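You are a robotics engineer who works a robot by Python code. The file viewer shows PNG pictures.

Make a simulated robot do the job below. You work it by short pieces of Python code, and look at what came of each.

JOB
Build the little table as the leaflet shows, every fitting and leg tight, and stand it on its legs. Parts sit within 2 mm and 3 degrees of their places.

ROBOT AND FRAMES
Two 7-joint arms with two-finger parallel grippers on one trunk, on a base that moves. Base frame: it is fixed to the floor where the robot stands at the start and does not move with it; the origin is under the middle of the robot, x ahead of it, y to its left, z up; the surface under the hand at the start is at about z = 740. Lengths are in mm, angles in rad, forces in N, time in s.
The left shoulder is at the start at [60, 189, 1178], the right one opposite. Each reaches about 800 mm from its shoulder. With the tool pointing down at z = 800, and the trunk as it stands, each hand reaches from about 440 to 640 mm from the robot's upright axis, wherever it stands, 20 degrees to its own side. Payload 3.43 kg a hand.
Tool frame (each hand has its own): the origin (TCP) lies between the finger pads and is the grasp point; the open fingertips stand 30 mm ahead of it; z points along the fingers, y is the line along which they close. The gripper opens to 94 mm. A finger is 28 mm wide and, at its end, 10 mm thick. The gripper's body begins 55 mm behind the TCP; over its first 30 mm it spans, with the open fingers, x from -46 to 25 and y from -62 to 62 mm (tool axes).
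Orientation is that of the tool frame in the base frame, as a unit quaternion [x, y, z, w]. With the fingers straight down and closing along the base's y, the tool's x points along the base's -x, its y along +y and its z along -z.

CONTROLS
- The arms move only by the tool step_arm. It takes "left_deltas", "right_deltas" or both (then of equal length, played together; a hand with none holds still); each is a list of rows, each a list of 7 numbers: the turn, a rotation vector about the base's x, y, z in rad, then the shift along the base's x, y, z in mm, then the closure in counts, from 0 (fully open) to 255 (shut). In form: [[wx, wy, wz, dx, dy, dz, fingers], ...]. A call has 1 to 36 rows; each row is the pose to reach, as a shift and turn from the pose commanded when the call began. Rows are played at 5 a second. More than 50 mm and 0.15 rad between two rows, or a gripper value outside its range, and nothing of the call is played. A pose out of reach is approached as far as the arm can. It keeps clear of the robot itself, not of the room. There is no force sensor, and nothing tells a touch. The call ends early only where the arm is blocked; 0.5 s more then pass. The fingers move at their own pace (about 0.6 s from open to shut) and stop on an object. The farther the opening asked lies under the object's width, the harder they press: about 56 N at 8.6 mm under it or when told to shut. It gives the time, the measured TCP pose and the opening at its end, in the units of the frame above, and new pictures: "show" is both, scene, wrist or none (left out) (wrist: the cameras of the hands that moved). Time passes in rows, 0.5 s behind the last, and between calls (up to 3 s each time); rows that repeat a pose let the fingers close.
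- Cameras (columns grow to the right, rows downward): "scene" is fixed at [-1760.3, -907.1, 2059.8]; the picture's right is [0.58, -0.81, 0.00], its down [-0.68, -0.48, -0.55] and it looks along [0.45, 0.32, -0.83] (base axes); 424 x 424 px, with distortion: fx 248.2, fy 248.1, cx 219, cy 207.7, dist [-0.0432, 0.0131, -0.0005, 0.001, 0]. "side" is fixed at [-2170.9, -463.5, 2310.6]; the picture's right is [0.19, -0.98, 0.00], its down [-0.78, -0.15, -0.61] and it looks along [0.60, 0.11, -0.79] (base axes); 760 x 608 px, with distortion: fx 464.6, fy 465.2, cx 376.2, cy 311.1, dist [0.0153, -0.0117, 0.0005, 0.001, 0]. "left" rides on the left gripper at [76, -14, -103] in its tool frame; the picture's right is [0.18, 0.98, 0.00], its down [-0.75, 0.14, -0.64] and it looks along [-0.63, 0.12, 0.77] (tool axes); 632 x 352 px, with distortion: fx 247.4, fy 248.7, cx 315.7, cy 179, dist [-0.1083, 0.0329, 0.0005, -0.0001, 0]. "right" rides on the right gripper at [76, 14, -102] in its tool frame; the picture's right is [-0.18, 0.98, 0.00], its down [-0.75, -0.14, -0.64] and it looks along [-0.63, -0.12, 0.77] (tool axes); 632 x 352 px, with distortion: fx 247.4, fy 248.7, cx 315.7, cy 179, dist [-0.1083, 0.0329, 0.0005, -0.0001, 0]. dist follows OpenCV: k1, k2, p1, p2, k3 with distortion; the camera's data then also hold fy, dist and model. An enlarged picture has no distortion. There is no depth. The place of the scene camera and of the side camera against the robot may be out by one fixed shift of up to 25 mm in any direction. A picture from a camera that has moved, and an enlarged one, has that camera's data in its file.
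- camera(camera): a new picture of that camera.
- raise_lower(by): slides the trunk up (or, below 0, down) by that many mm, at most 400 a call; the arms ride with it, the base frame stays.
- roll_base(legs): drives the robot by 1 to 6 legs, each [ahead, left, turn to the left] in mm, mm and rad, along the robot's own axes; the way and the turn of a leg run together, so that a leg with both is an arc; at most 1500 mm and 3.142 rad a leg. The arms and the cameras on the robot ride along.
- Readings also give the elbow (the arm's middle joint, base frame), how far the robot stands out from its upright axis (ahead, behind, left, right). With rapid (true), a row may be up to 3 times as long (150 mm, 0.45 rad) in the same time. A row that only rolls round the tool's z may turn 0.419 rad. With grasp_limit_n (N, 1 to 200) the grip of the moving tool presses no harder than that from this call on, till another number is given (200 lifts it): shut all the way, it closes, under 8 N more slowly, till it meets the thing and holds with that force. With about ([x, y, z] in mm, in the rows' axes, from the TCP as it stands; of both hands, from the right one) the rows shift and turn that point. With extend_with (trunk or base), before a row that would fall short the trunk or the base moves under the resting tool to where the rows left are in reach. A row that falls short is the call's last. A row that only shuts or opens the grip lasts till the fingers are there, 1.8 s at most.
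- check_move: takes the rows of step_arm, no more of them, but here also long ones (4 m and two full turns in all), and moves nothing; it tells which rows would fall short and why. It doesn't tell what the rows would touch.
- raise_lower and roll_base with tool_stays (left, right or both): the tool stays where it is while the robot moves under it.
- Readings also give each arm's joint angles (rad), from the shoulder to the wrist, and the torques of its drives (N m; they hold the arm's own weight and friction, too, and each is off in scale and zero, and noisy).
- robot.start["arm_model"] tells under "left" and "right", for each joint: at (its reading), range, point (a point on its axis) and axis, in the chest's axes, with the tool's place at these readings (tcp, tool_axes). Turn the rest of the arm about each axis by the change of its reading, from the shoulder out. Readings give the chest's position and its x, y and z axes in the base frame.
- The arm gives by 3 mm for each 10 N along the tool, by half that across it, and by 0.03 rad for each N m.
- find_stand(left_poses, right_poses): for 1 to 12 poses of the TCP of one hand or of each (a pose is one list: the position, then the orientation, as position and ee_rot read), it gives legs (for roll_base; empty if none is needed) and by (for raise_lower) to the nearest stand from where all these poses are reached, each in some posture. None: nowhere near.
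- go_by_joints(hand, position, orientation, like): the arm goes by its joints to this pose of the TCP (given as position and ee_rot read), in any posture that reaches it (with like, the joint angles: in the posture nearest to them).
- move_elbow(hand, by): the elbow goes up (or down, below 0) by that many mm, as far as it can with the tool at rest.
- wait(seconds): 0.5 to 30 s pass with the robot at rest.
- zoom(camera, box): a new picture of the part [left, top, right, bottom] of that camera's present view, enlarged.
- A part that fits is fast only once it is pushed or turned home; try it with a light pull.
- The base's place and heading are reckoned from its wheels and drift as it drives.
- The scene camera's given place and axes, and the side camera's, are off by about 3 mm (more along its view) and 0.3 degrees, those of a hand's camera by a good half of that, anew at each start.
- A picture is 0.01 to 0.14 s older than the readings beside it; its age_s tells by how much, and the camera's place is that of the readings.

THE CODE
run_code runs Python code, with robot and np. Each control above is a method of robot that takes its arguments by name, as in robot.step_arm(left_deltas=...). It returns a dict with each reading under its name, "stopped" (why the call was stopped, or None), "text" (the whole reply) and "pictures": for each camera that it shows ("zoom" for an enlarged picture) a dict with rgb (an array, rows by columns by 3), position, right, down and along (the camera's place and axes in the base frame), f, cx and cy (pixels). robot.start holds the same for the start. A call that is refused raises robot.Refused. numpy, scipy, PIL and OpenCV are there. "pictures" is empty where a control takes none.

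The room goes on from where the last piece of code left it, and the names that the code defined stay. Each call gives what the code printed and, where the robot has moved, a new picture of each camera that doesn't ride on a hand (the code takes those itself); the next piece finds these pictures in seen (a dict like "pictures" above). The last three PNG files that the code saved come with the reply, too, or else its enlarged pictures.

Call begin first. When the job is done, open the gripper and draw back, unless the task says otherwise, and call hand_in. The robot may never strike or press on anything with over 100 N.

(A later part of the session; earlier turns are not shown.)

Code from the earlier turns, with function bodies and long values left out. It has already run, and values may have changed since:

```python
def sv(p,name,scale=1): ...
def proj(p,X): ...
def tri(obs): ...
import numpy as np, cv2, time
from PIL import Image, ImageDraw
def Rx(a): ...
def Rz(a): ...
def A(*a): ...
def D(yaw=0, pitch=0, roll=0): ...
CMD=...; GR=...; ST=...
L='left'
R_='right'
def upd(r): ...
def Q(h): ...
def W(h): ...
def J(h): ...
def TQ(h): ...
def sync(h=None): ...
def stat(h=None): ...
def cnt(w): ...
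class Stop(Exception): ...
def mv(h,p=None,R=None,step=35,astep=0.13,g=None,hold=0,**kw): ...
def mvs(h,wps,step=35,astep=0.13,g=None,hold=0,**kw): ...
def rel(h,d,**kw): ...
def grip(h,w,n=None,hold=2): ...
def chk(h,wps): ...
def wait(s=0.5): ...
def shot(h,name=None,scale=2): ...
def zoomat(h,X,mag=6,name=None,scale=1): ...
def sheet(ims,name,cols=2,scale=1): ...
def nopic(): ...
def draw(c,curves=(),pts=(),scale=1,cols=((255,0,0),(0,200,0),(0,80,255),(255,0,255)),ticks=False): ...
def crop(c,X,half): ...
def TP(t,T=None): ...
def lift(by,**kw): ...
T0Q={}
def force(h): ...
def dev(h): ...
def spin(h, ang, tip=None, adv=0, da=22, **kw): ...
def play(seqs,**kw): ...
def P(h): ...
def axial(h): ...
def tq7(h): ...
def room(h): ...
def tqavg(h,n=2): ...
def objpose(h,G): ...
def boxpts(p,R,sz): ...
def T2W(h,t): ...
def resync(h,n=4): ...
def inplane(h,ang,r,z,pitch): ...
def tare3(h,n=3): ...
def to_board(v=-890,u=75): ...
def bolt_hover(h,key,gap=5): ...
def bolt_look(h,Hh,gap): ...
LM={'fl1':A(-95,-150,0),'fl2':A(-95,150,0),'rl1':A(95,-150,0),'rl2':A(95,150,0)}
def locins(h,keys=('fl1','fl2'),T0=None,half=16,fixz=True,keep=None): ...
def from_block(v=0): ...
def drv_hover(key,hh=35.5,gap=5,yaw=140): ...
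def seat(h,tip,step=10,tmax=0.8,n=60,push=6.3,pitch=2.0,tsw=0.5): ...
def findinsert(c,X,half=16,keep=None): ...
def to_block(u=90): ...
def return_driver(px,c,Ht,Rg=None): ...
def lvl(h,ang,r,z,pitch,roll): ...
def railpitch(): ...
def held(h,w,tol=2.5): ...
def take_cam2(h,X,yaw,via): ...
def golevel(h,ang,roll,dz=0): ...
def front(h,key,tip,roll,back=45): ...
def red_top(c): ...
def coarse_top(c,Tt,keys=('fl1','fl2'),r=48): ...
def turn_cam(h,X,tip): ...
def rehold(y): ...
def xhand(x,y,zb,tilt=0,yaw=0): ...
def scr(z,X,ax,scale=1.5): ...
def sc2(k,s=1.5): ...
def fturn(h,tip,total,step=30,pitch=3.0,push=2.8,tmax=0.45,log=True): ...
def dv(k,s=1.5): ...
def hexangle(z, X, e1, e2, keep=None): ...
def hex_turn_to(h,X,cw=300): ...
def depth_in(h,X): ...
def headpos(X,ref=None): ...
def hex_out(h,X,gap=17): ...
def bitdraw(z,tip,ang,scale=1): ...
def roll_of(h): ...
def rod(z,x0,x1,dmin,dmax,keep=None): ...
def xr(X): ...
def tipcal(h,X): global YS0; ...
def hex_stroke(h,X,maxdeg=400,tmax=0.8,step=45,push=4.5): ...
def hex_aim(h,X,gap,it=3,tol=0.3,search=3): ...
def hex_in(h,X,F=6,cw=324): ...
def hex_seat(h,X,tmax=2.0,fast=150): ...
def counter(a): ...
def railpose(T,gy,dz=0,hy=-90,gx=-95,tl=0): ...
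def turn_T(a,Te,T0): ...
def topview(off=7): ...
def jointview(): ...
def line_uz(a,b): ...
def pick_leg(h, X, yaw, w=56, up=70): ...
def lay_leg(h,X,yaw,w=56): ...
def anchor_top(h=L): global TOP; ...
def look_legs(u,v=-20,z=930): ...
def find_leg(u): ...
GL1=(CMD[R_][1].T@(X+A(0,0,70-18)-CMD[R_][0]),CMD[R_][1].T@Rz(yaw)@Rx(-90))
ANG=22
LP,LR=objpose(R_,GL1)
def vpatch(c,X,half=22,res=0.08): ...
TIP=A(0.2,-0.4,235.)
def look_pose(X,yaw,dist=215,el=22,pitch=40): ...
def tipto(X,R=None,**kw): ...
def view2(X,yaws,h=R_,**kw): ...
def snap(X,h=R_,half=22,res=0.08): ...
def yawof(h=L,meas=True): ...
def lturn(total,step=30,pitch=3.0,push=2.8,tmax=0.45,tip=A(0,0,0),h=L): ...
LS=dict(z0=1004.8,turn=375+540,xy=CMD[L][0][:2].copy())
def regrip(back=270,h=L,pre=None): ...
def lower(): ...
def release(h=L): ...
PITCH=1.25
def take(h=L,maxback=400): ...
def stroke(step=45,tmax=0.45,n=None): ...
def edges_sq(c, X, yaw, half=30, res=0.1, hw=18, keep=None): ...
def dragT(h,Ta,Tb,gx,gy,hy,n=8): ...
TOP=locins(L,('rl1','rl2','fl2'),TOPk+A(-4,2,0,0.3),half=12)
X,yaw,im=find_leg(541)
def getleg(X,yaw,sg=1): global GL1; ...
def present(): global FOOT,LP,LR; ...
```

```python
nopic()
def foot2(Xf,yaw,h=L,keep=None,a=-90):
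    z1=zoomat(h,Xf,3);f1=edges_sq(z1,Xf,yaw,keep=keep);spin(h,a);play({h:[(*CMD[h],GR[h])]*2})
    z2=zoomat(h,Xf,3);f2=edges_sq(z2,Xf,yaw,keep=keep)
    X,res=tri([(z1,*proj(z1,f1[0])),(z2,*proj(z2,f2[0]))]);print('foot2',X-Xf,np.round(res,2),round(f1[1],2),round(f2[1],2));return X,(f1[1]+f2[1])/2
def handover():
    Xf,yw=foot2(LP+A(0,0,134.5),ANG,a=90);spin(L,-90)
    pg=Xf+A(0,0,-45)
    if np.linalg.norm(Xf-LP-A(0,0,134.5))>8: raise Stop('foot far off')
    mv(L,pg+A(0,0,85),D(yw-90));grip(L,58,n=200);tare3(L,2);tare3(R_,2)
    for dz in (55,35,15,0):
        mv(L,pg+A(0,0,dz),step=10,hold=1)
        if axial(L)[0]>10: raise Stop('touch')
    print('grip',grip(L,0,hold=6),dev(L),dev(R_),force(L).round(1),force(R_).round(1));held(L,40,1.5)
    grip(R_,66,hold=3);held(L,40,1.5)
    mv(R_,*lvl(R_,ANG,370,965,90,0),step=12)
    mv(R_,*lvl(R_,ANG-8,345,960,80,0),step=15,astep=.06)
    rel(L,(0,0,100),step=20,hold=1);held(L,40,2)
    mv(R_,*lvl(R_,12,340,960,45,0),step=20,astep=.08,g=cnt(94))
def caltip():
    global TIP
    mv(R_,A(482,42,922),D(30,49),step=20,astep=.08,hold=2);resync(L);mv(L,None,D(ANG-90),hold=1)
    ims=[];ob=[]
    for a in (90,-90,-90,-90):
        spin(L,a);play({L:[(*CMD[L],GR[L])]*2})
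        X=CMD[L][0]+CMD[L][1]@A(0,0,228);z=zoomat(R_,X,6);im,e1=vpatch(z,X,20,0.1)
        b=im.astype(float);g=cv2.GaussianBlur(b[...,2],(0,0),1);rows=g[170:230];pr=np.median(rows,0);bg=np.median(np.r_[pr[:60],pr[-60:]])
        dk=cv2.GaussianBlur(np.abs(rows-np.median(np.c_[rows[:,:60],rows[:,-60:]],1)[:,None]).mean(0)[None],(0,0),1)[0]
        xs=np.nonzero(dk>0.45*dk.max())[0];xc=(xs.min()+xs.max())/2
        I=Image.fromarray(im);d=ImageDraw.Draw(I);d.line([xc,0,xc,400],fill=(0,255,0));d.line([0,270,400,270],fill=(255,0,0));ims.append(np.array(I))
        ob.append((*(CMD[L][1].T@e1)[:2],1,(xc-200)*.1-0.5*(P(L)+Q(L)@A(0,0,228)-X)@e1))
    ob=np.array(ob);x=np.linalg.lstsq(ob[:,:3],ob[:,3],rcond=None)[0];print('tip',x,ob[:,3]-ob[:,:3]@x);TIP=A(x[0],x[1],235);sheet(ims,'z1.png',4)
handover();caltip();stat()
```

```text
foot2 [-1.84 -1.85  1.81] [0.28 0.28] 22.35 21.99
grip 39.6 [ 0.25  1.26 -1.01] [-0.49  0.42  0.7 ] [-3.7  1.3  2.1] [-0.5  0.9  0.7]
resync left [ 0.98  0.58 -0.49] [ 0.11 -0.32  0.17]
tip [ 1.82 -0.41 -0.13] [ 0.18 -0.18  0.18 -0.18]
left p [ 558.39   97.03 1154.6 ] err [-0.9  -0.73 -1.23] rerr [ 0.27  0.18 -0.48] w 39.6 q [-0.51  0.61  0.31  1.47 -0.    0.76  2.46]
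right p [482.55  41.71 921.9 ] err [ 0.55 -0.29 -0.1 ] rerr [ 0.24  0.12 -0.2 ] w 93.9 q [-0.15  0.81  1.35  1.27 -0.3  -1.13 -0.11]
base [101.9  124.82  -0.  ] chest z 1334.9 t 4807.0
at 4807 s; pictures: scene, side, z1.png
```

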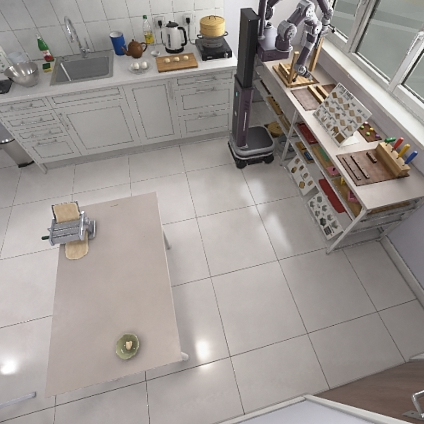

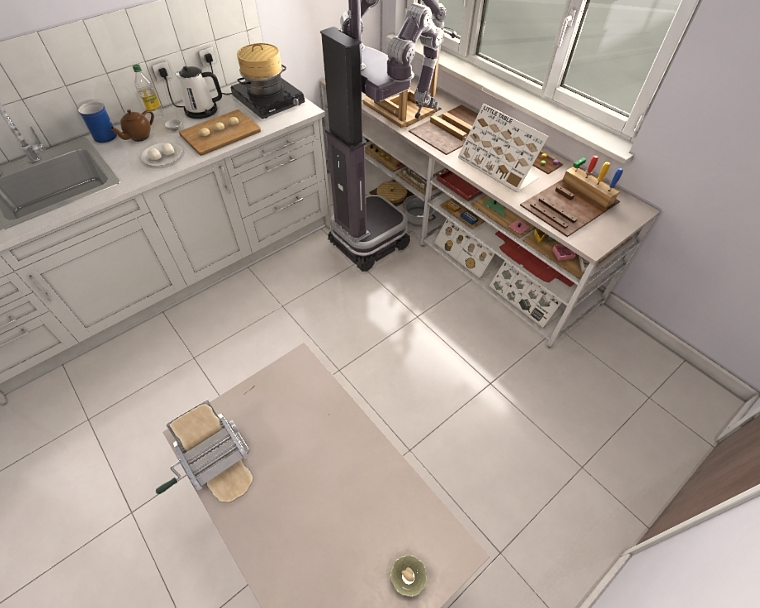

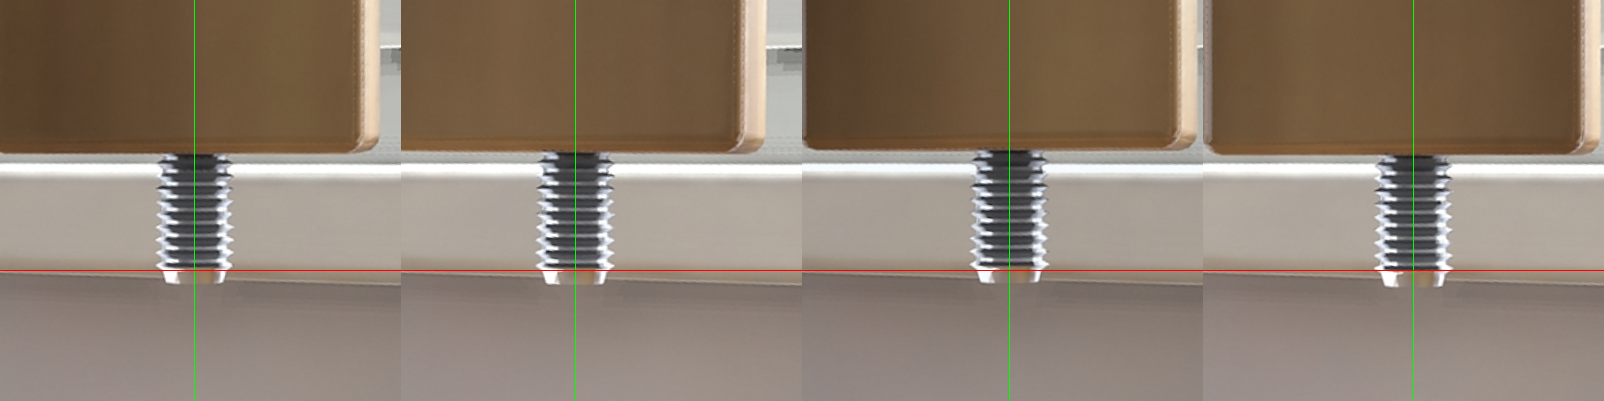

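```python
nopic()
TIP[2]=235.7
Xi=TP(LM['rl1']);print(Xi,yawof(),room(L))
mv(R_,A(490,20,930),D(25,40),step=20)
upd(robot.raise_lower(by=-70,tool_stays='both'));wait(1);resync(L);resync(R_)
tipto(A(Xi[0]-30,Xi[1]-40,880),D(125),step=20,astep=.08);tipto(Xi+A(0,0,70),D(141.2),step=20,astep=.08)
tipto(Xi+A(0,0,25),step=12,hold=1);resync(L);tipto(Xi+A(0,0,20),D(141.2),hold=2);tare3(L,2);tipto(Xi+A(0,0,4),step=5,hold=2)
print(dev(L),axial(L),room(L),J(L))
for y in (40,95): print(chk(R_,[look_pose(Xi,y)]))
V=view2(Xi,(40,95));print([v[1] for v in V],dev(L))
```

```text
[641.79 216.87 770.9 ] 111.51614711643012 (np.float64(304.0114060964148), np.float64(22.574537128154443))
resync left [-0.29 -1.46 -0.45] [ 0.27  0.18 -0.48]
resync right [0.43 1.14 0.9 ] [ 0.07  0.23 -0.1 ]
resync left [-0.52  0.97  0.22] [ 0.04 -0.17  0.33]
[ 0.54 -0.96 -0.  ] (-1.6112892541968806, -0.0007070632035492951) (np.float64(316.10081557367516), np.float64(10.48512765089408)) [-0.2   0.83  0.41  1.19 -0.    0.72  2.67]
every row is in reach
every row is in reach
[array([ 0.65, -0.76,  0.  ]), array([ 1.  ,  0.09, -0.  ])] [ 0.61 -0.75  0.1 ]
at 4829 s; pictures: scene, side, z1.png
```

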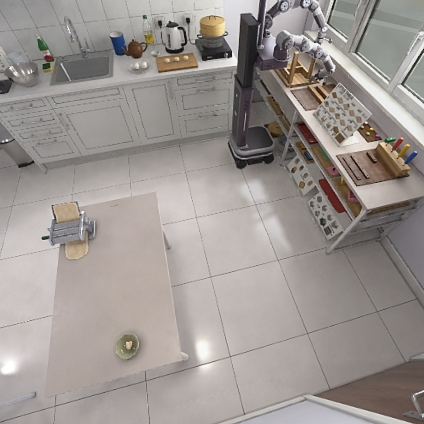

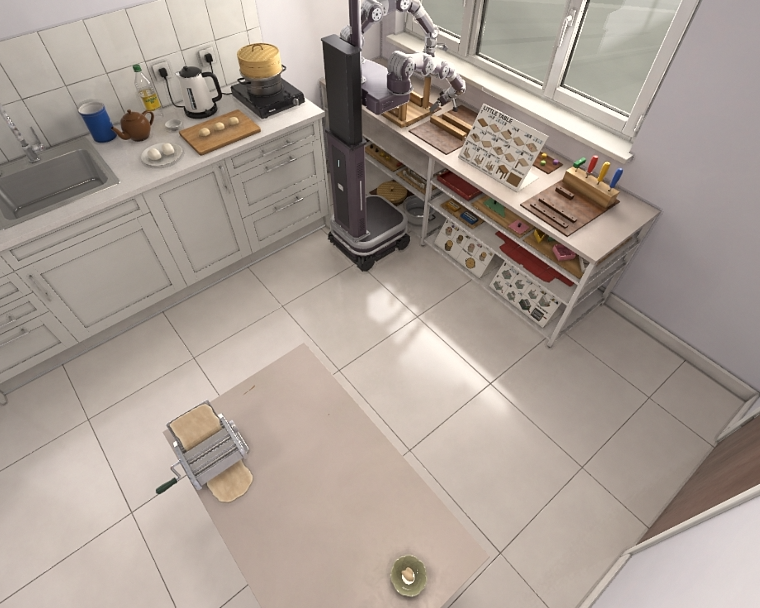

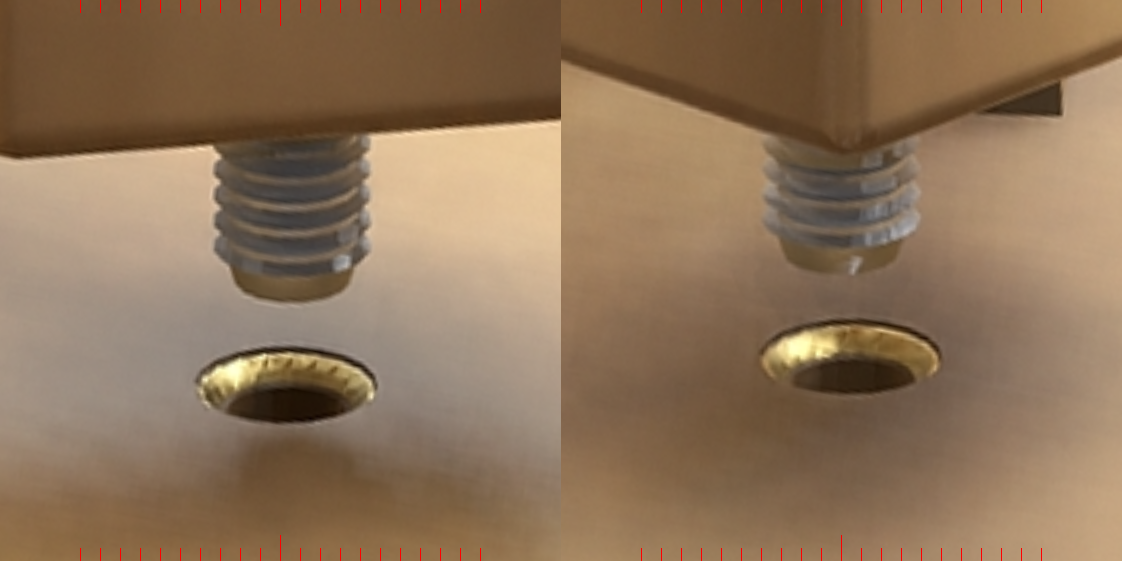

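```python
nopic()
def seat_bolt(Xa):
    ims=[]
    for dz in (1.5,0,-1.5,-3,-4.5,-6,-7.5,-9):
        tipto(Xa+A(0,0,dz),step=5,hold=2);a=axial(L);print(dz,np.round(a,1),dev(L),force(L).round(1));ims.append(snap(Xi,half=14,res=.08))
        if a[0]>7: break
    sheet(ims,'z1.png',4)
Xa=Xi+A(0.2,0.4,0);seat_bolt(Xa);print(yawof(),P(L))
```

```text
1.5 [-1.5 -0.6] [ 0.43 -0.3  -0.6 ] [-2.5  0.   1.5]
0 [-1.3 -0.2] [ 0.38  0.76 -0.2 ] [-2.3  0.3  1.3]
-1.5 [-0.1 -0.2] [ 1.77 -0.4  -0.2 ] [0.7 0.8 0.1]
-3 [-1.5 -0.1] [ 0.57 -0.16 -0.1 ] [-2.8  0.6  1.5]
-4.5 [1.6 0.8] [ 0.42 -0.87  0.8 ] [-1.2 -0.3 -1.6]
-6 [5.1 2.2] [ 0.7  -0.73  2.2 ] [ 0.1 -0.1 -5.1]
-7.5 [11.5  3.7] [ 1.05 -0.81  3.7 ] [  3.1  -0.8 -11.5]
141.00177170943792 [ 641.37  217.29 1002.8 ]
at 4834 s; pictures: scene, side, z1.png
```

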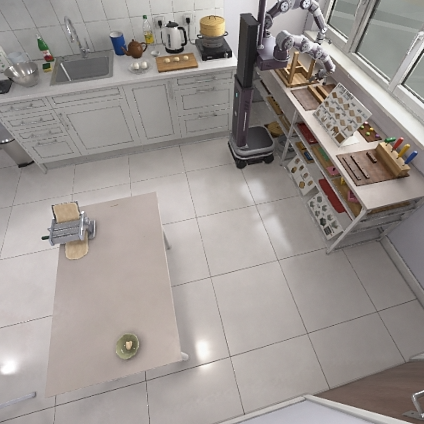

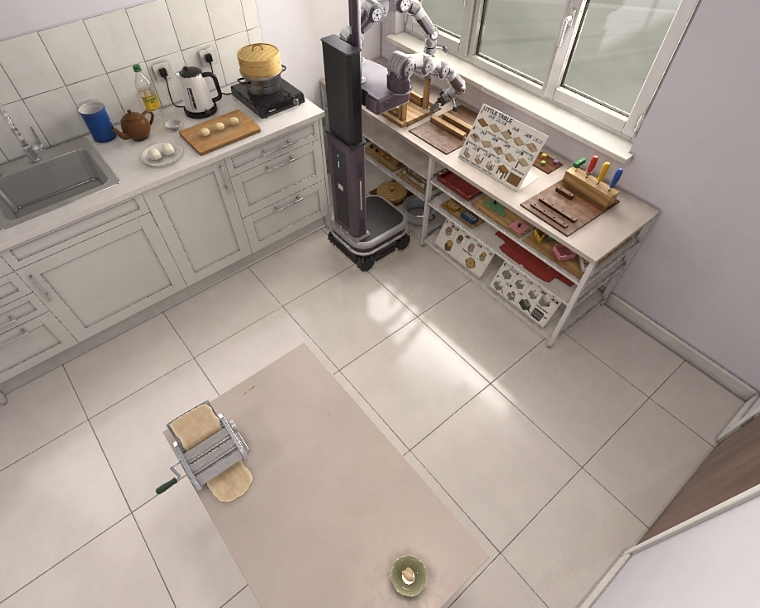

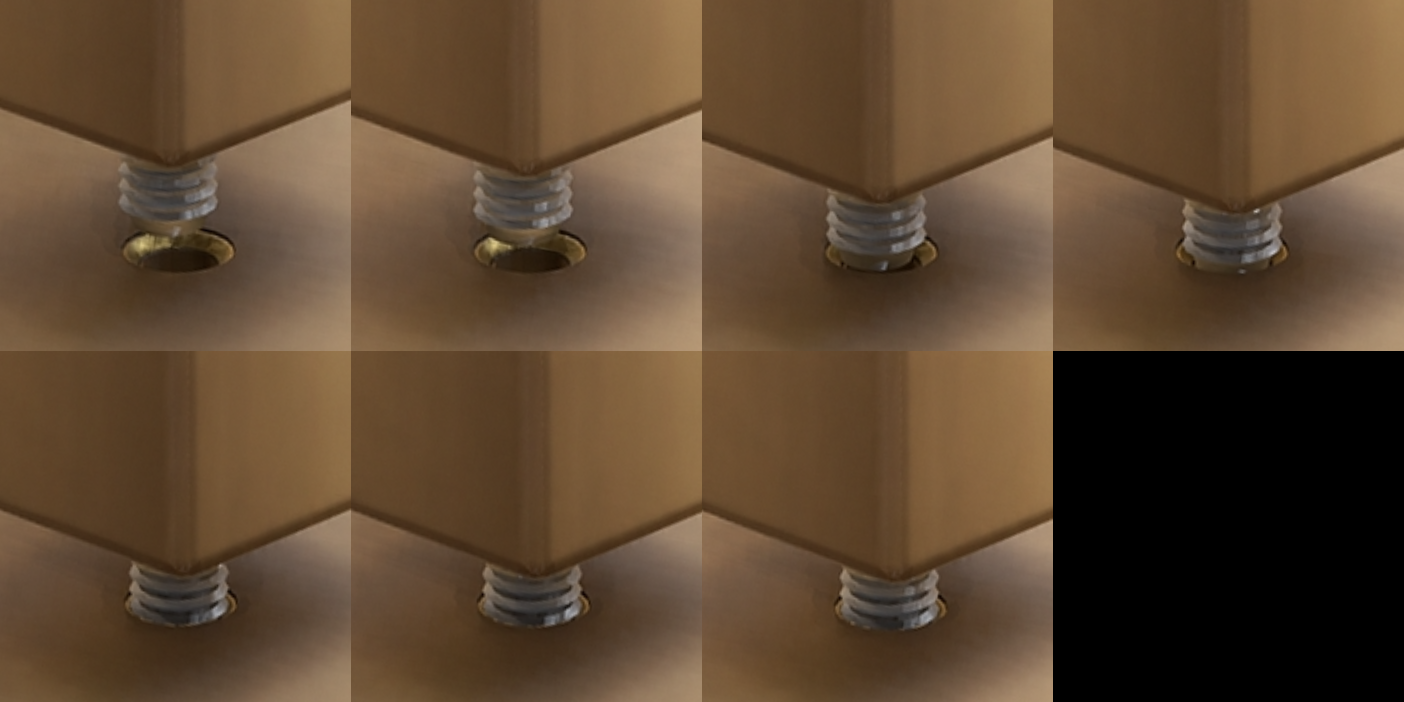

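```python
nopic()
def first_stroke(n=300):
    global LS
    y0=yawof();z0=P(L)[2];d,hit=lturn(n,pitch=PITCH,tip=TIP*A(1,1,0));z1=P(L)[2]
    for i in range(5):
        rel(L,(0,0,2),hold=1);a=axial(L);print(np.round(a,1),round(P(L)[2]-z1,1))
        if a[0]<-7: break
    ok=a[0]<-7 and P(L)[2]-z1<1.5
    mv(L,A(*CMD[L][0][:2],z1-0.5),hold=2);print(axial(L),dev(L),yawof(),room(L),ok)
    LS=dict(z0=z0,turn=d,xy=T2W(L,TIP*A(1,1,0))[:2],y0=y0);return ok
ok=first_stroke();sheet([snap(Xi)],'z1.png',1);print(LS)
```

```text
30:0.04/10N/1003.0 60:0.02/11N/1003.6 90:0.06/10N/1004.1 120:0.03/8N/1003.0 150:0.00/7N/1003.6 180:0.03/6N/1003.0 210:0.07/8N/1002.6 240:0.02/8N/1001.5 270:0.02/9N/1002.4 300:0.06/11N/1001.6
[5.3 0. ] -0.2
[-3.6 -1. ] 0.8
[-6.8 -3. ] 0.8
[-14.4  -4.5] 1.3
(0.720663056680564, 1.3999999999999766) [0.28 0.42 1.4 ] -158.5398293097683 (np.float64(16.78766339733313), np.float64(309.7982798272361)) True
{'z0': np.float64(1002.8000000000002), 'turn': 300, 'xy': array([641.98, 217.28]), 'y0': 141.00177170943792}
at 4849 s; pictures: scene, side, z1.png
```

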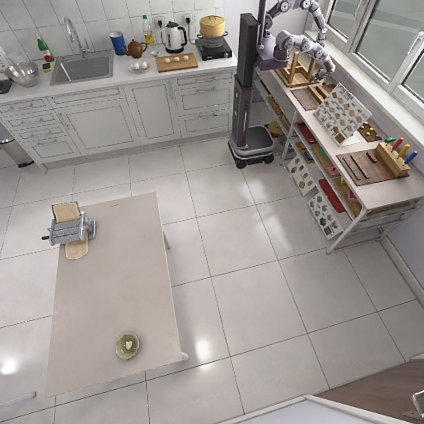

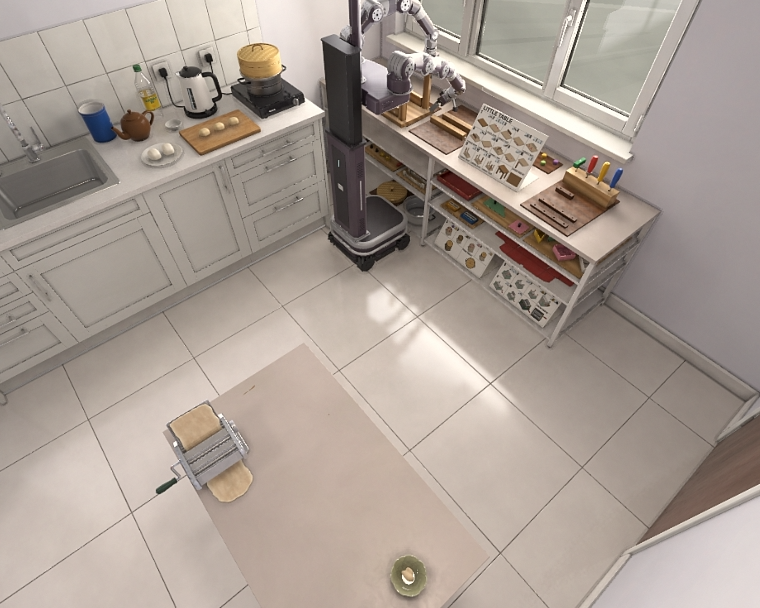

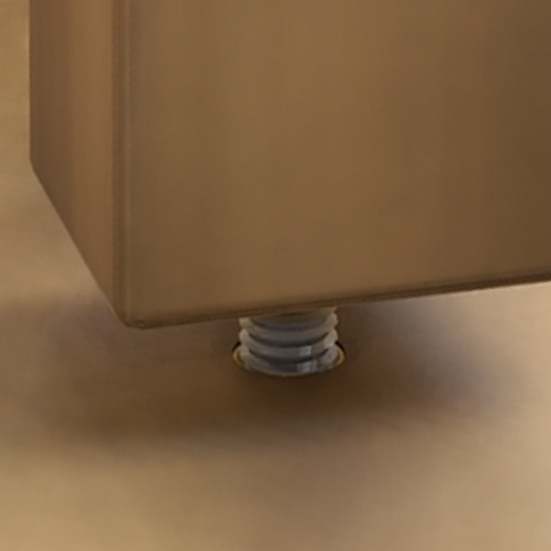

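```python
nopic()
def run_down(upto=2700):
    ims=[];hit=False
    while LS['turn']<upto-20 and not hit:
        release();take();n=min(270 if room(L)[0]>272 else room(L)[0]-3,upto-LS['turn']);hit=stroke(step=90,tmax=0.6,n=n);ims.append(snap(Xi,half=30,res=.2))
    sheet(ims,'z1.png',5);print(LS,yawof(),hit)
run_down(2700)
```

```text
take w 40.1 dev [0.54 0.98 0.54] F [ 0.3 -0.4  0.1] room [286.  41.] q6 0.707
90:0.05/1N/1002.0 180:0.02/4N/1001.6 270:0.00/4N/1000.8
take w 40.1 dev [-0.12 -0.07 -1.42] F [ 0.2 -0.   0.1] room [286.  41.] q6 0.71
90:0.07/-7N/1000.8 180:0.08/-3N/1000.5 270:0.02/-3N/999.4
take w 39.9 dev [ 0.59  0.2  -0.58] F [-0.5  0.1 -0. ] room [286.  41.] q6 0.709
90:0.01/2N/999.0 180:0.01/3N/999.6 270:0.01/2N/998.5
take w 39.9 dev [ 1.23  0.11 -0.45] F [-1.2  0.   0.7] room [285.  41.] q6 0.712
90:0.12/-4N/997.3 180:0.07/0N/996.9 270:0.07/3N/996.9
take w 39.9 dev [ 0.58 -0.65  1.09] F [-0.2  0.4  0.3] room [286.  41.] q6 0.716
90:0.03/-1N/998.8 180:0.04/-0N/998.5 270:0.02/1N/997.2
take w 39.6 dev [-0.11  0.21 -0.07] F [-0.4  0.5  0.6] room [285.  41.] q6 0.71
90:0.02/1N/996.9 180:0.01/3N/996.6 270:0.02/-0N/995.5
take w 39.8 dev [ 0.21 -1.28 -0.03] F [0.2 0.4 0.3] room [285.  41.] q6 0.705
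90:0.08/-1N/995.8 180:0.00/-1N/994.5 270:0.02/1N/994.2
take w 39.9 dev [-2.03 -0.11 -0.6 ] F [-0.9  0.4  0.8] room [286.  41.] q6 0.71
90:0.02/-2N/994.3 180:0.02/0N/994.5 270:0.08/3N/994.2
take w 39.7 dev [-0.19 -0.14 -0.26] F [-0.6  0.5 -0.2] room [285.  41.] q6 0.7
90:0.01/3N/993.6 180:0.02/-0N/993.5 240:0.02/0N/993.3
{'z0': np.float64(1002.8000000000002), 'turn': 2700, 'xy': array([641.98, 217.28]), 'y0': 141.00177170943792, 'yaw': -159.3717923010363} -129.28833552051552 False
at 4991 s; pictures: scene, side, z1.png
```

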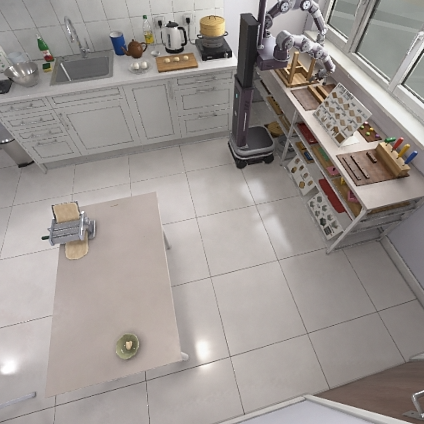

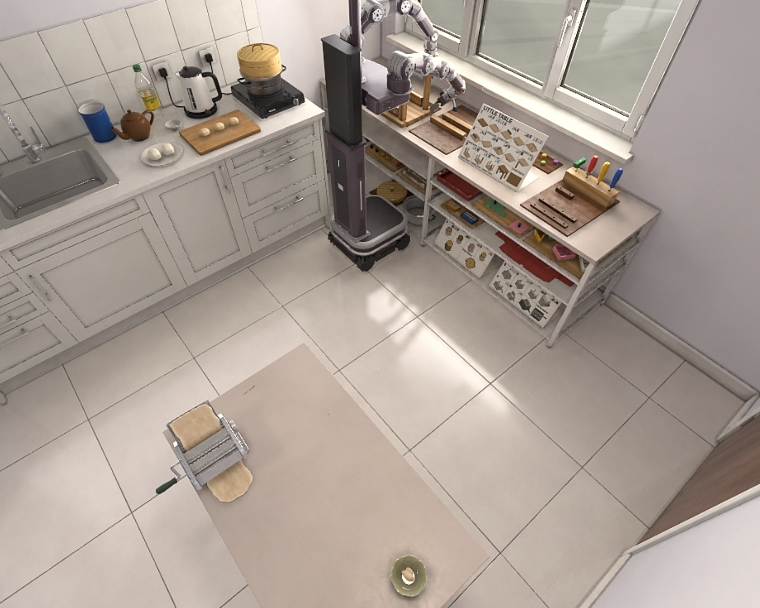

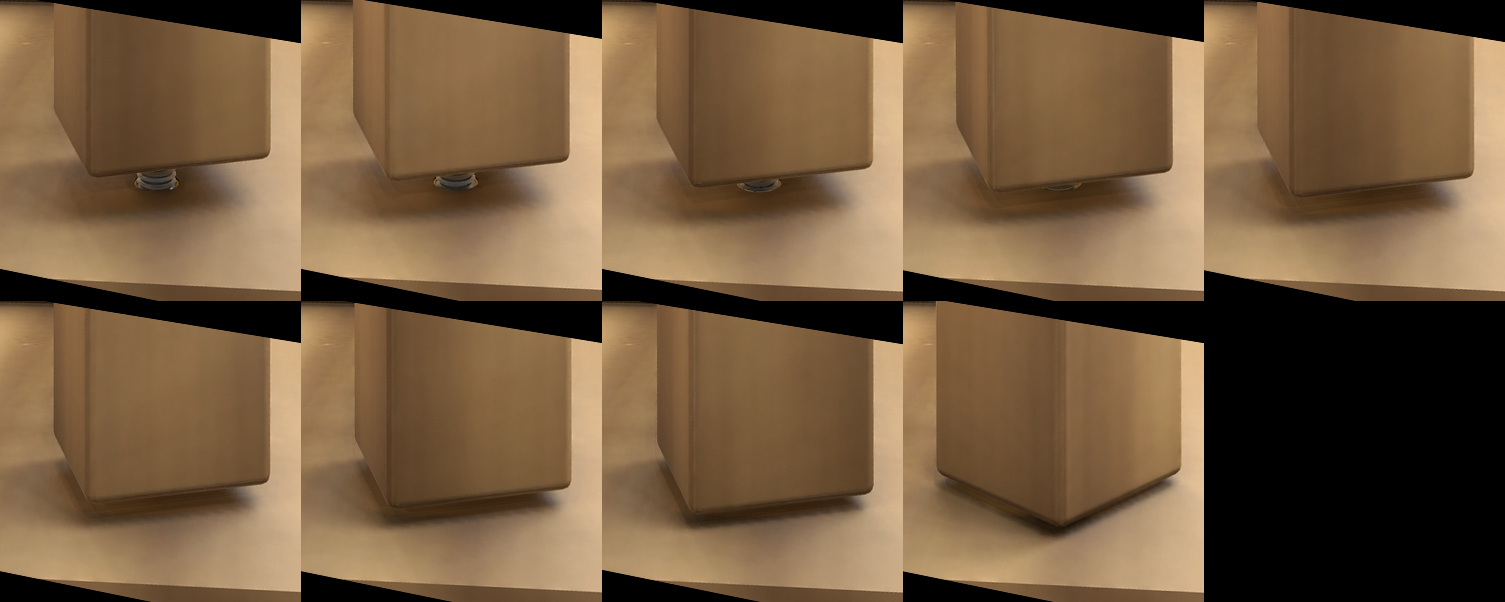

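```python
nopic()
def steady_pose(X,yaw,z=865,back=0,pitch=70):
    R=D(yaw,pitch);d=A(np.cos(np.radians(yaw)),np.sin(np.radians(yaw)),0);return A(X[0],X[1],z)-d*(24+back),R
X1=TP(LM['fl1']);y1=TOP[3]-6.2+90
mv(R_,A(600,80,880),D(90,45),step=20);mv(R_,*steady_pose(X1,y1,back=70),step=20,astep=.08,g=cnt(70),hold=2);resync(R_);mv(R_,*steady_pose(X1,y1,back=45),hold=2)
c=shot(R_);sv(dict(rgb=draw(c,[boxpts(X1+A(0,0,134.5),Rz(y1),(36,36,269))],scale=2)),'z1.png');stat()
```

```text
resync right [ 0.05 -0.9   0.75] [ 0.04 -0.3  -0.07]
left p [642.65 217.27 993.3 ] err [ 0.66 -0.02  0.47] rerr [ 0.08 -0.08  0.08] w 39.7 q [-0.2   0.86  0.44  1.14 -0.01  0.7  -2.05]
right p [443.01 149.02 864.5 ] err [-1.09  0.07 -0.5 ] rerr [ 0.23  0.28 -0.01] w 70.1 q [-0.08  1.3   0.76  1.29 -1.31 -1.27 -0.21]
base [101.82 124.75  -0.  ] chest z 1270.0 t 4997.8
at 4998 s; pictures: scene, side, z1.png
```

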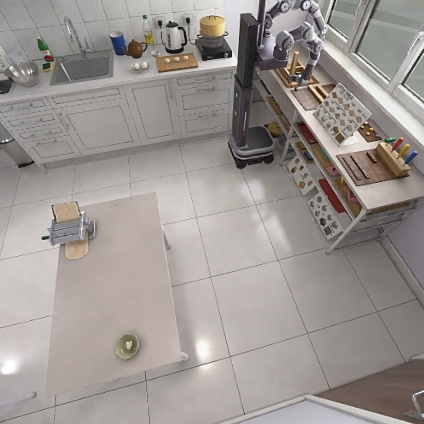

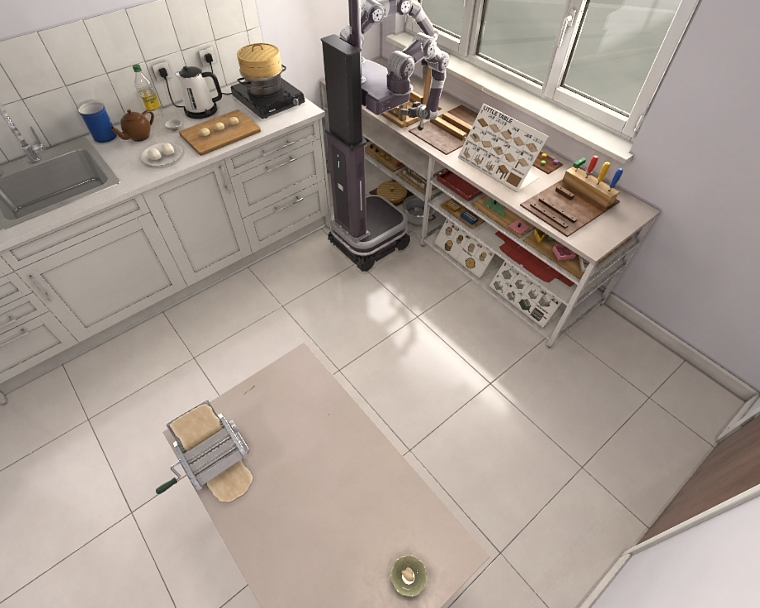

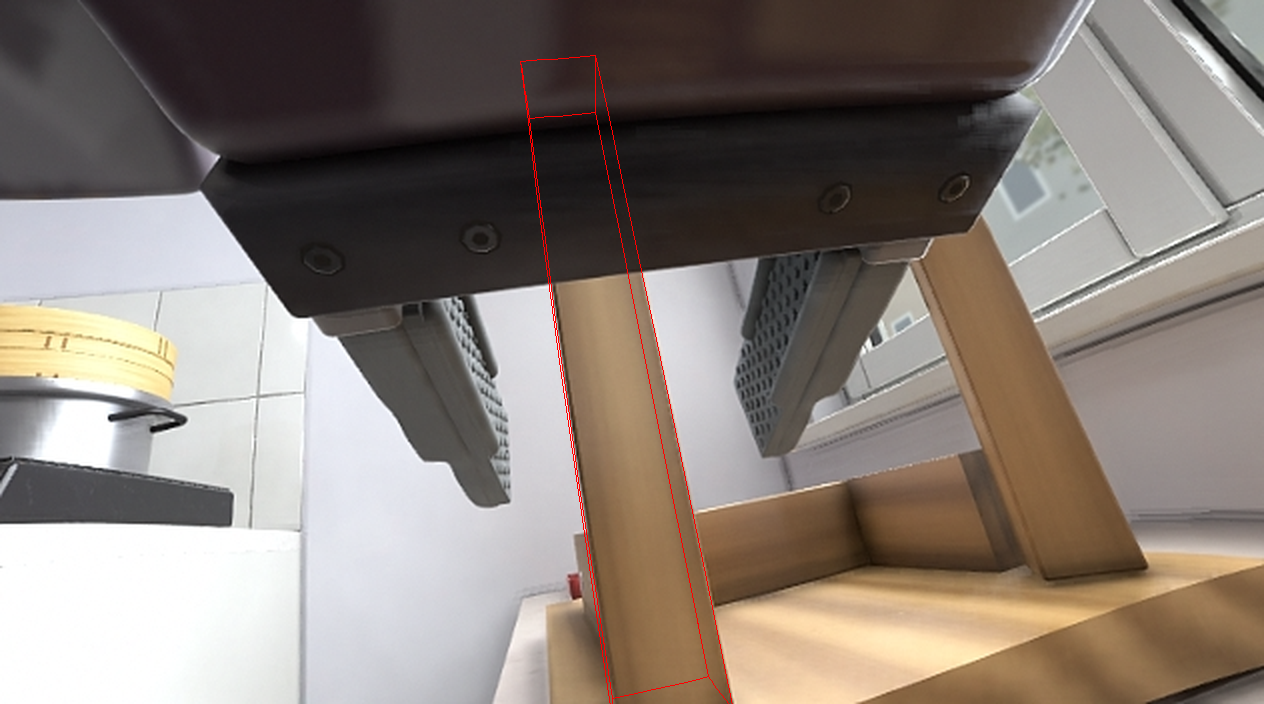

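```python
nopic()
mv(R_,*steady_pose(X1,y1),step=10,hold=1);tare3(R_,2);print(grip(R_,0,hold=6),dev(R_),force(R_).round(1))
def relyaw(T=None): return (yawof()-(TOP if T is None else T)[3]+45)%90-45
def to_seat(step=8,tmax=0.3):
    while True:
        release();take();n=min(270,room(L)[0]-25);done=0
        while done<n:
            spin(L,step,None,PITCH*step/360);done+=step;LS['turn']+=step;t=tq7(L)
            if t>tmax:
                t=tqavg(L,2)
                if t>tmax: print('seat at',LS['turn'],'rel %.1f'%relyaw(),'tq %.2f'%t,W(L));return
        if LS['turn']>3900: raise Stop('no seat')
to_seat()
```

```text
39.7 [0.17 0.29 0.2 ] [ 0.  -1.9  0.3]
take w 40.0 dev [ 1.64 -0.74 -0.62] F [ 1.8  0.6 -0.8] room [316.  11.] q6 0.707
take w 40.0 dev [ 0.3  -0.65  0.32] F [-1.9  1.   0.3] room [313.  13.] q6 0.703
seat at 3204 rel -1.3 tq 1.15 40.0
at 5054 s; pictures: scene, side
```

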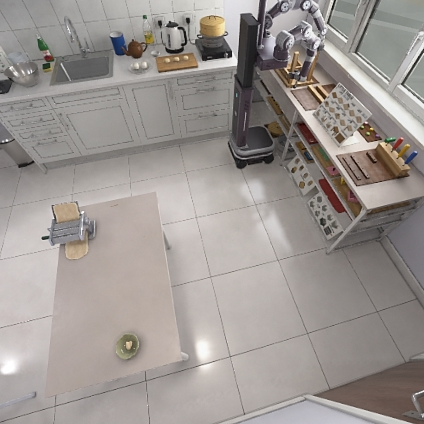

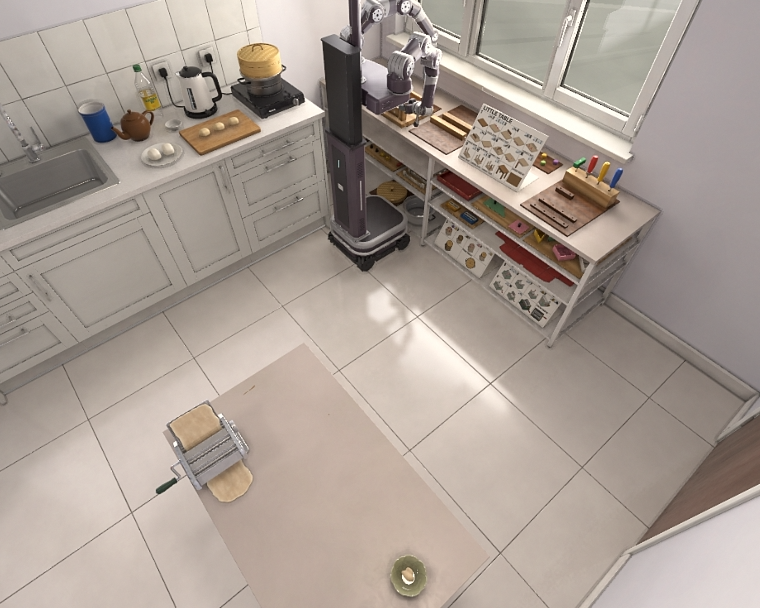

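```python
nopic()
def stq(h=L,n=2):
    t=[TQ(h)[6]]
    for i in range(n-1): play({h:[(*CMD[h],GR[h])]});t.append(TQ(h)[6])
    return -float(np.mean(t)-T0Q[h][6])
def unload():
    for k in range(14):
        t=stq()
        if t<0.2: break
        spin(L,-np.clip(t*1.5,0.6,2.5))
    print('unloaded rel %.1f'%relyaw(),W(L),round(t,2));LS['yaw']=yawof();grip(L,74,hold=3)
def measure_leg(key,up=112):
    X=TP(LM[key]);y=yawof(L,False);mv(L,A(*CMD[L][0][:2],993+up),step=20,hold=2);Xf=X+A(0,0,269)
    z=zoomat(L,Xf,3);f=edges_sq(z,Xf,LS['yaw']);print(key,'foot',(f[0]-Xf)[:2],'rel yaw %.2f'%((f[1]-TOP[3]+45)%90-45),round(f[2],2));return f
print(stq());unload();f=measure_leg('rl1');print(dev(R_),force(R_).round(1))
```

```text
1.005
unloaded rel -1.6 40.0 0.06
rl1 foot [-1.28  2.02] rel yaw -0.86 35.52
[0.88 0.41 0.1 ] [-2.3  0.2  2.4]
at 5058 s; pictures: scene, side
```

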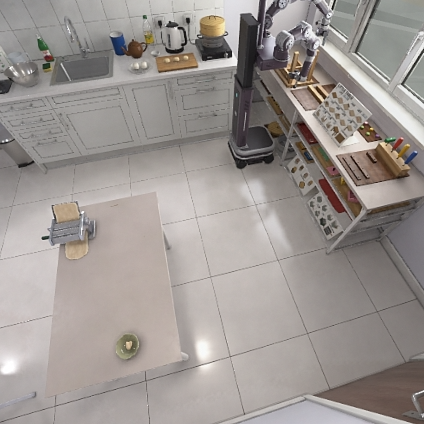

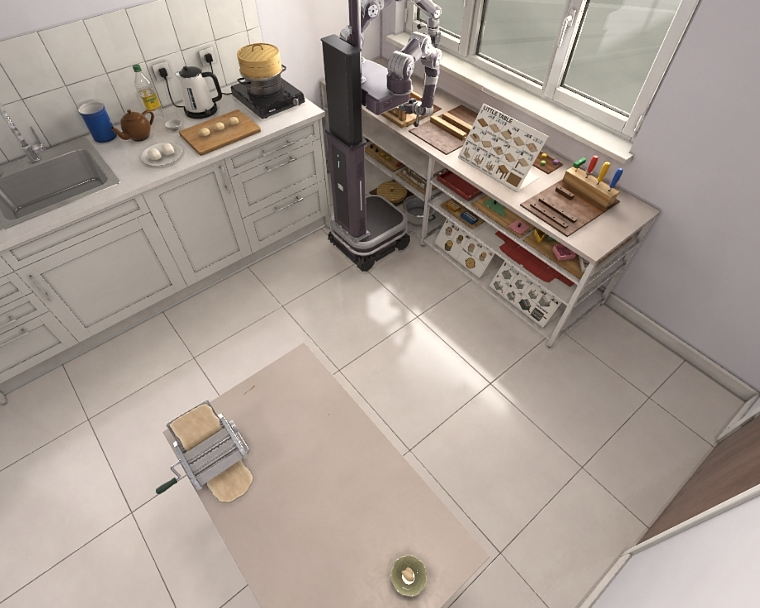

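```python
nopic()
def retake(f=None,maxback=0):
    y=yawof(L,False)
    if f is not None: LS['yaw']=f[1]
    dy=(LS['yaw']-y+45)%90-45;z=LS['z0']-PITCH*LS['turn']/360
    mv(L,A(*LS['xy'],z+90),D(y+dy),g=cnt(60));tare3(L,2)
    for dz in (60,35,15,0):
        mv(L,A(*LS['xy'],z+dz),step=12,hold=1)
        if axial(L)[0]>10: raise Stop('touch')
    tare3(L,3);w=grip(L,0,hold=6);print('retake',w,dev(L),round(stq(),2))
def tighten(tmax,step=1.0,nmax=25):
    out=[]
    for k in range(nmax):
        spin(L,step);t=stq();out.append('%.1f:%.2f/%.1f'%(relyaw(),t,W(L)))
        if t>tmax or W(L)>45: break
    print(' '.join(out),dev(R_))
retake(f);tighten(1.45,0.7);unload();f=measure_leg('rl1')
retake(f);tighten(2.05,1.0);unload();f=measure_leg('rl1')
```

```text
retake 40.0 [0.95 0.12 1.33] 0.03
-1.1:0.39/40.0 -1.2:0.72/40.0 -1.5:1.14/40.0 -1.9:1.25/40.0 -2.7:1.43/40.0 -3.3:1.41/40.0 -3.7:1.65/40.3 [0.67 0.63 0.2 ]
unloaded rel -3.9 40.3 -0.3
rl1 foot [-1.26  1.51] rel yaw -3.03 35.74
retake 40.1 [ 0.17 -0.08  1.62] -0.03
-3.3:0.64/39.7 -3.6:1.03/39.7 -4.0:1.57/40.0 -4.8:1.83/39.9 -5.7:1.68/39.9 -6.3:2.07/39.9 [ 0.72 -0.29 -0.2 ]
unloaded rel -6.2 39.9 -0.09
rl1 foot [-0.52  2.26] rel yaw -5.46 35.72
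at 5094 s; pictures: scene, side
```

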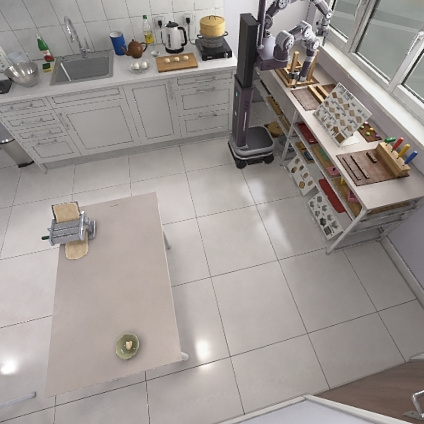

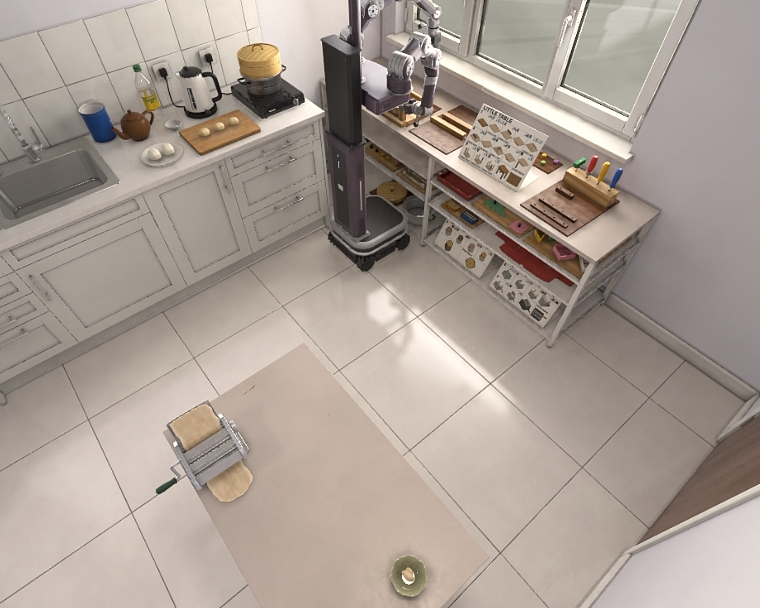

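```python
nopic()
def ease_to(target,step=1.0):
    out=[]
    for k in range(25):
        spin(L,-step);t=stq();out.append('%.1f:%.2f/%.1f'%(relyaw(),t,W(L)))
        if relyaw()>target or W(L)>45: break
    print('ease',' '.join(out))
def tighten_to(target,tmax=1.7):
    out=[]
    for k in range(30):
        spin(L,1.0 if relyaw()-target>1.8 else 0.45);t=stq();out.append('%.1f:%.2f/%.1f'%(relyaw(),t,W(L)))
        if relyaw()<target or t>tmax: break
    print('tighten',' '.join(out))
retake(f);ease_to(0.5);tighten_to(-2.3);unload();f=measure_leg('rl1');print(dev(R_))
```

```text
retake 39.8 [-0.52  1.21  1.62] 0.0
ease -5.3:-0.70/39.8 -5.2:-1.37/39.8 -4.8:-1.71/39.8 -3.9:-1.90/39.8 -2.2:-1.62/39.8 -1.1:-1.24/39.8 0.6:-0.91/39.8
tighten 0.7:-0.05/39.8 0.4:0.55/39.8 -0.3:0.84/39.9 -1.0:1.01/39.9 -1.5:1.09/39.9 -1.7:1.10/39.9 -2.2:1.21/39.9 -2.6:1.29/39.9
unloaded rel -2.7 39.9 -0.21
rl1 foot [-0.54  1.84] rel yaw -2.28 35.56
[ 0.09  0.08 -0.1 ]
at 5118 s; pictures: scene, side
```

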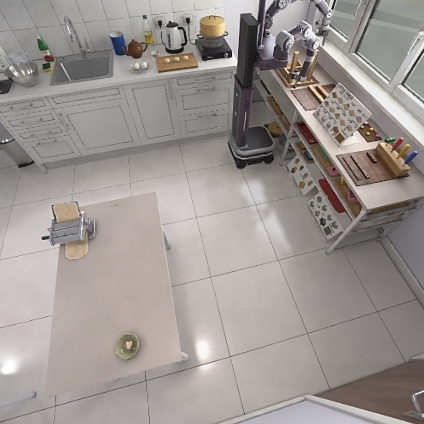

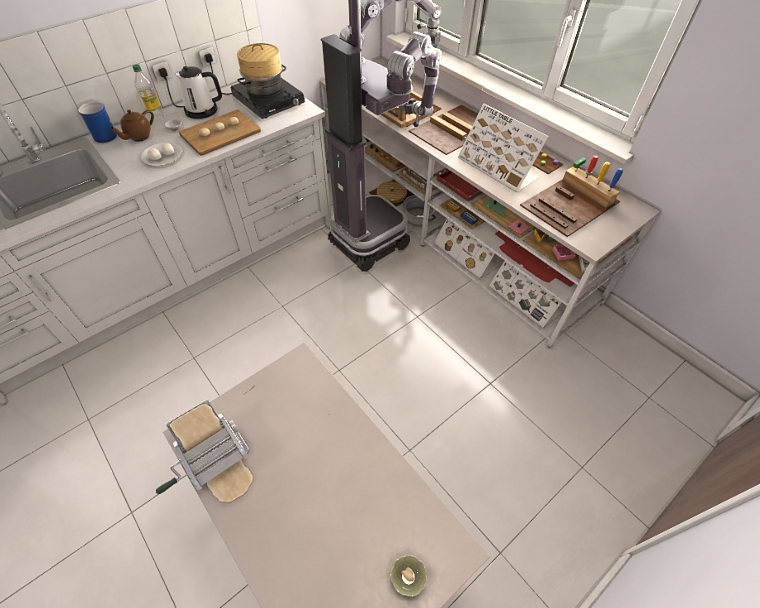

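```python
nopic()
LEG={'rl1':dict(LS)}
grip(R_,70,hold=3);mv(R_,*steady_pose(X1,y1,back=80),step=15)
X2=f[0];y2=TOP[3]-2.3+90
mv(R_,*steady_pose(X2,y2,z=882,back=80),step=20,hold=1);resync(R_);mv(R_,*steady_pose(X2,y2,z=882,back=45),hold=2)
c=shot(R_);i1=draw(c,[boxpts(A(X2[0],X2[1],905.4),Rz(y2),(36,36,269))],scale=1.5)
mv(L,A(*CMD[L][0][:2],1110));print(yawof(),room(L))
mv(L,A(X1[0],X1[1],1105),D(TOP[3]-6.2),g=cnt(74),hold=2);resync(L);mv(L,A(X1[0],X1[1],1105),D(TOP[3]-6.2),hold=2)
ims=[];Xf,yw=foot2(X1+A(0,0,269),TOP[3]-6.2,keep=ims,a=-90);print(Xf,yw-TOP[3]);stat()
sheet([i1]+ims,'z1.png',2)
```

```text
resync right [ 0.09  0.07 -1.35] [ 0.05  0.26 -0.12]
-92.47307154590396 (np.float64(82.50592249883856), np.float64(244.0800207257307))
resync left [ 0.24 -0.37  1.63] [-0.31 -0.07  0.03]
foot2 [ 0.91  2.9  -0.33] [0.23 0.23] -6.42 -6.64
[ 452.7   220.42 1039.57] -6.338420724875735
left p [ 453.17  217.01 1103.8 ] err [ 1.39 -0.51 -1.2 ] rerr [-0.21  0.36  0.07] w 73.8 q [-0.33  0.06  0.63  1.93  0.01  0.53  1.78]
right p [638.6  151.14 883.2 ] err [0.35 1.36 1.2 ] rerr [-0.1  -0.19  0.17] w 69.7 q [-0.04  1.67  0.22  0.72 -1.68 -1.23  0.56]
base [101.9  124.82  -0.  ] chest z 1268.9 t 5135.0
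at 5135 s; pictures: scene, side, z1.png
```

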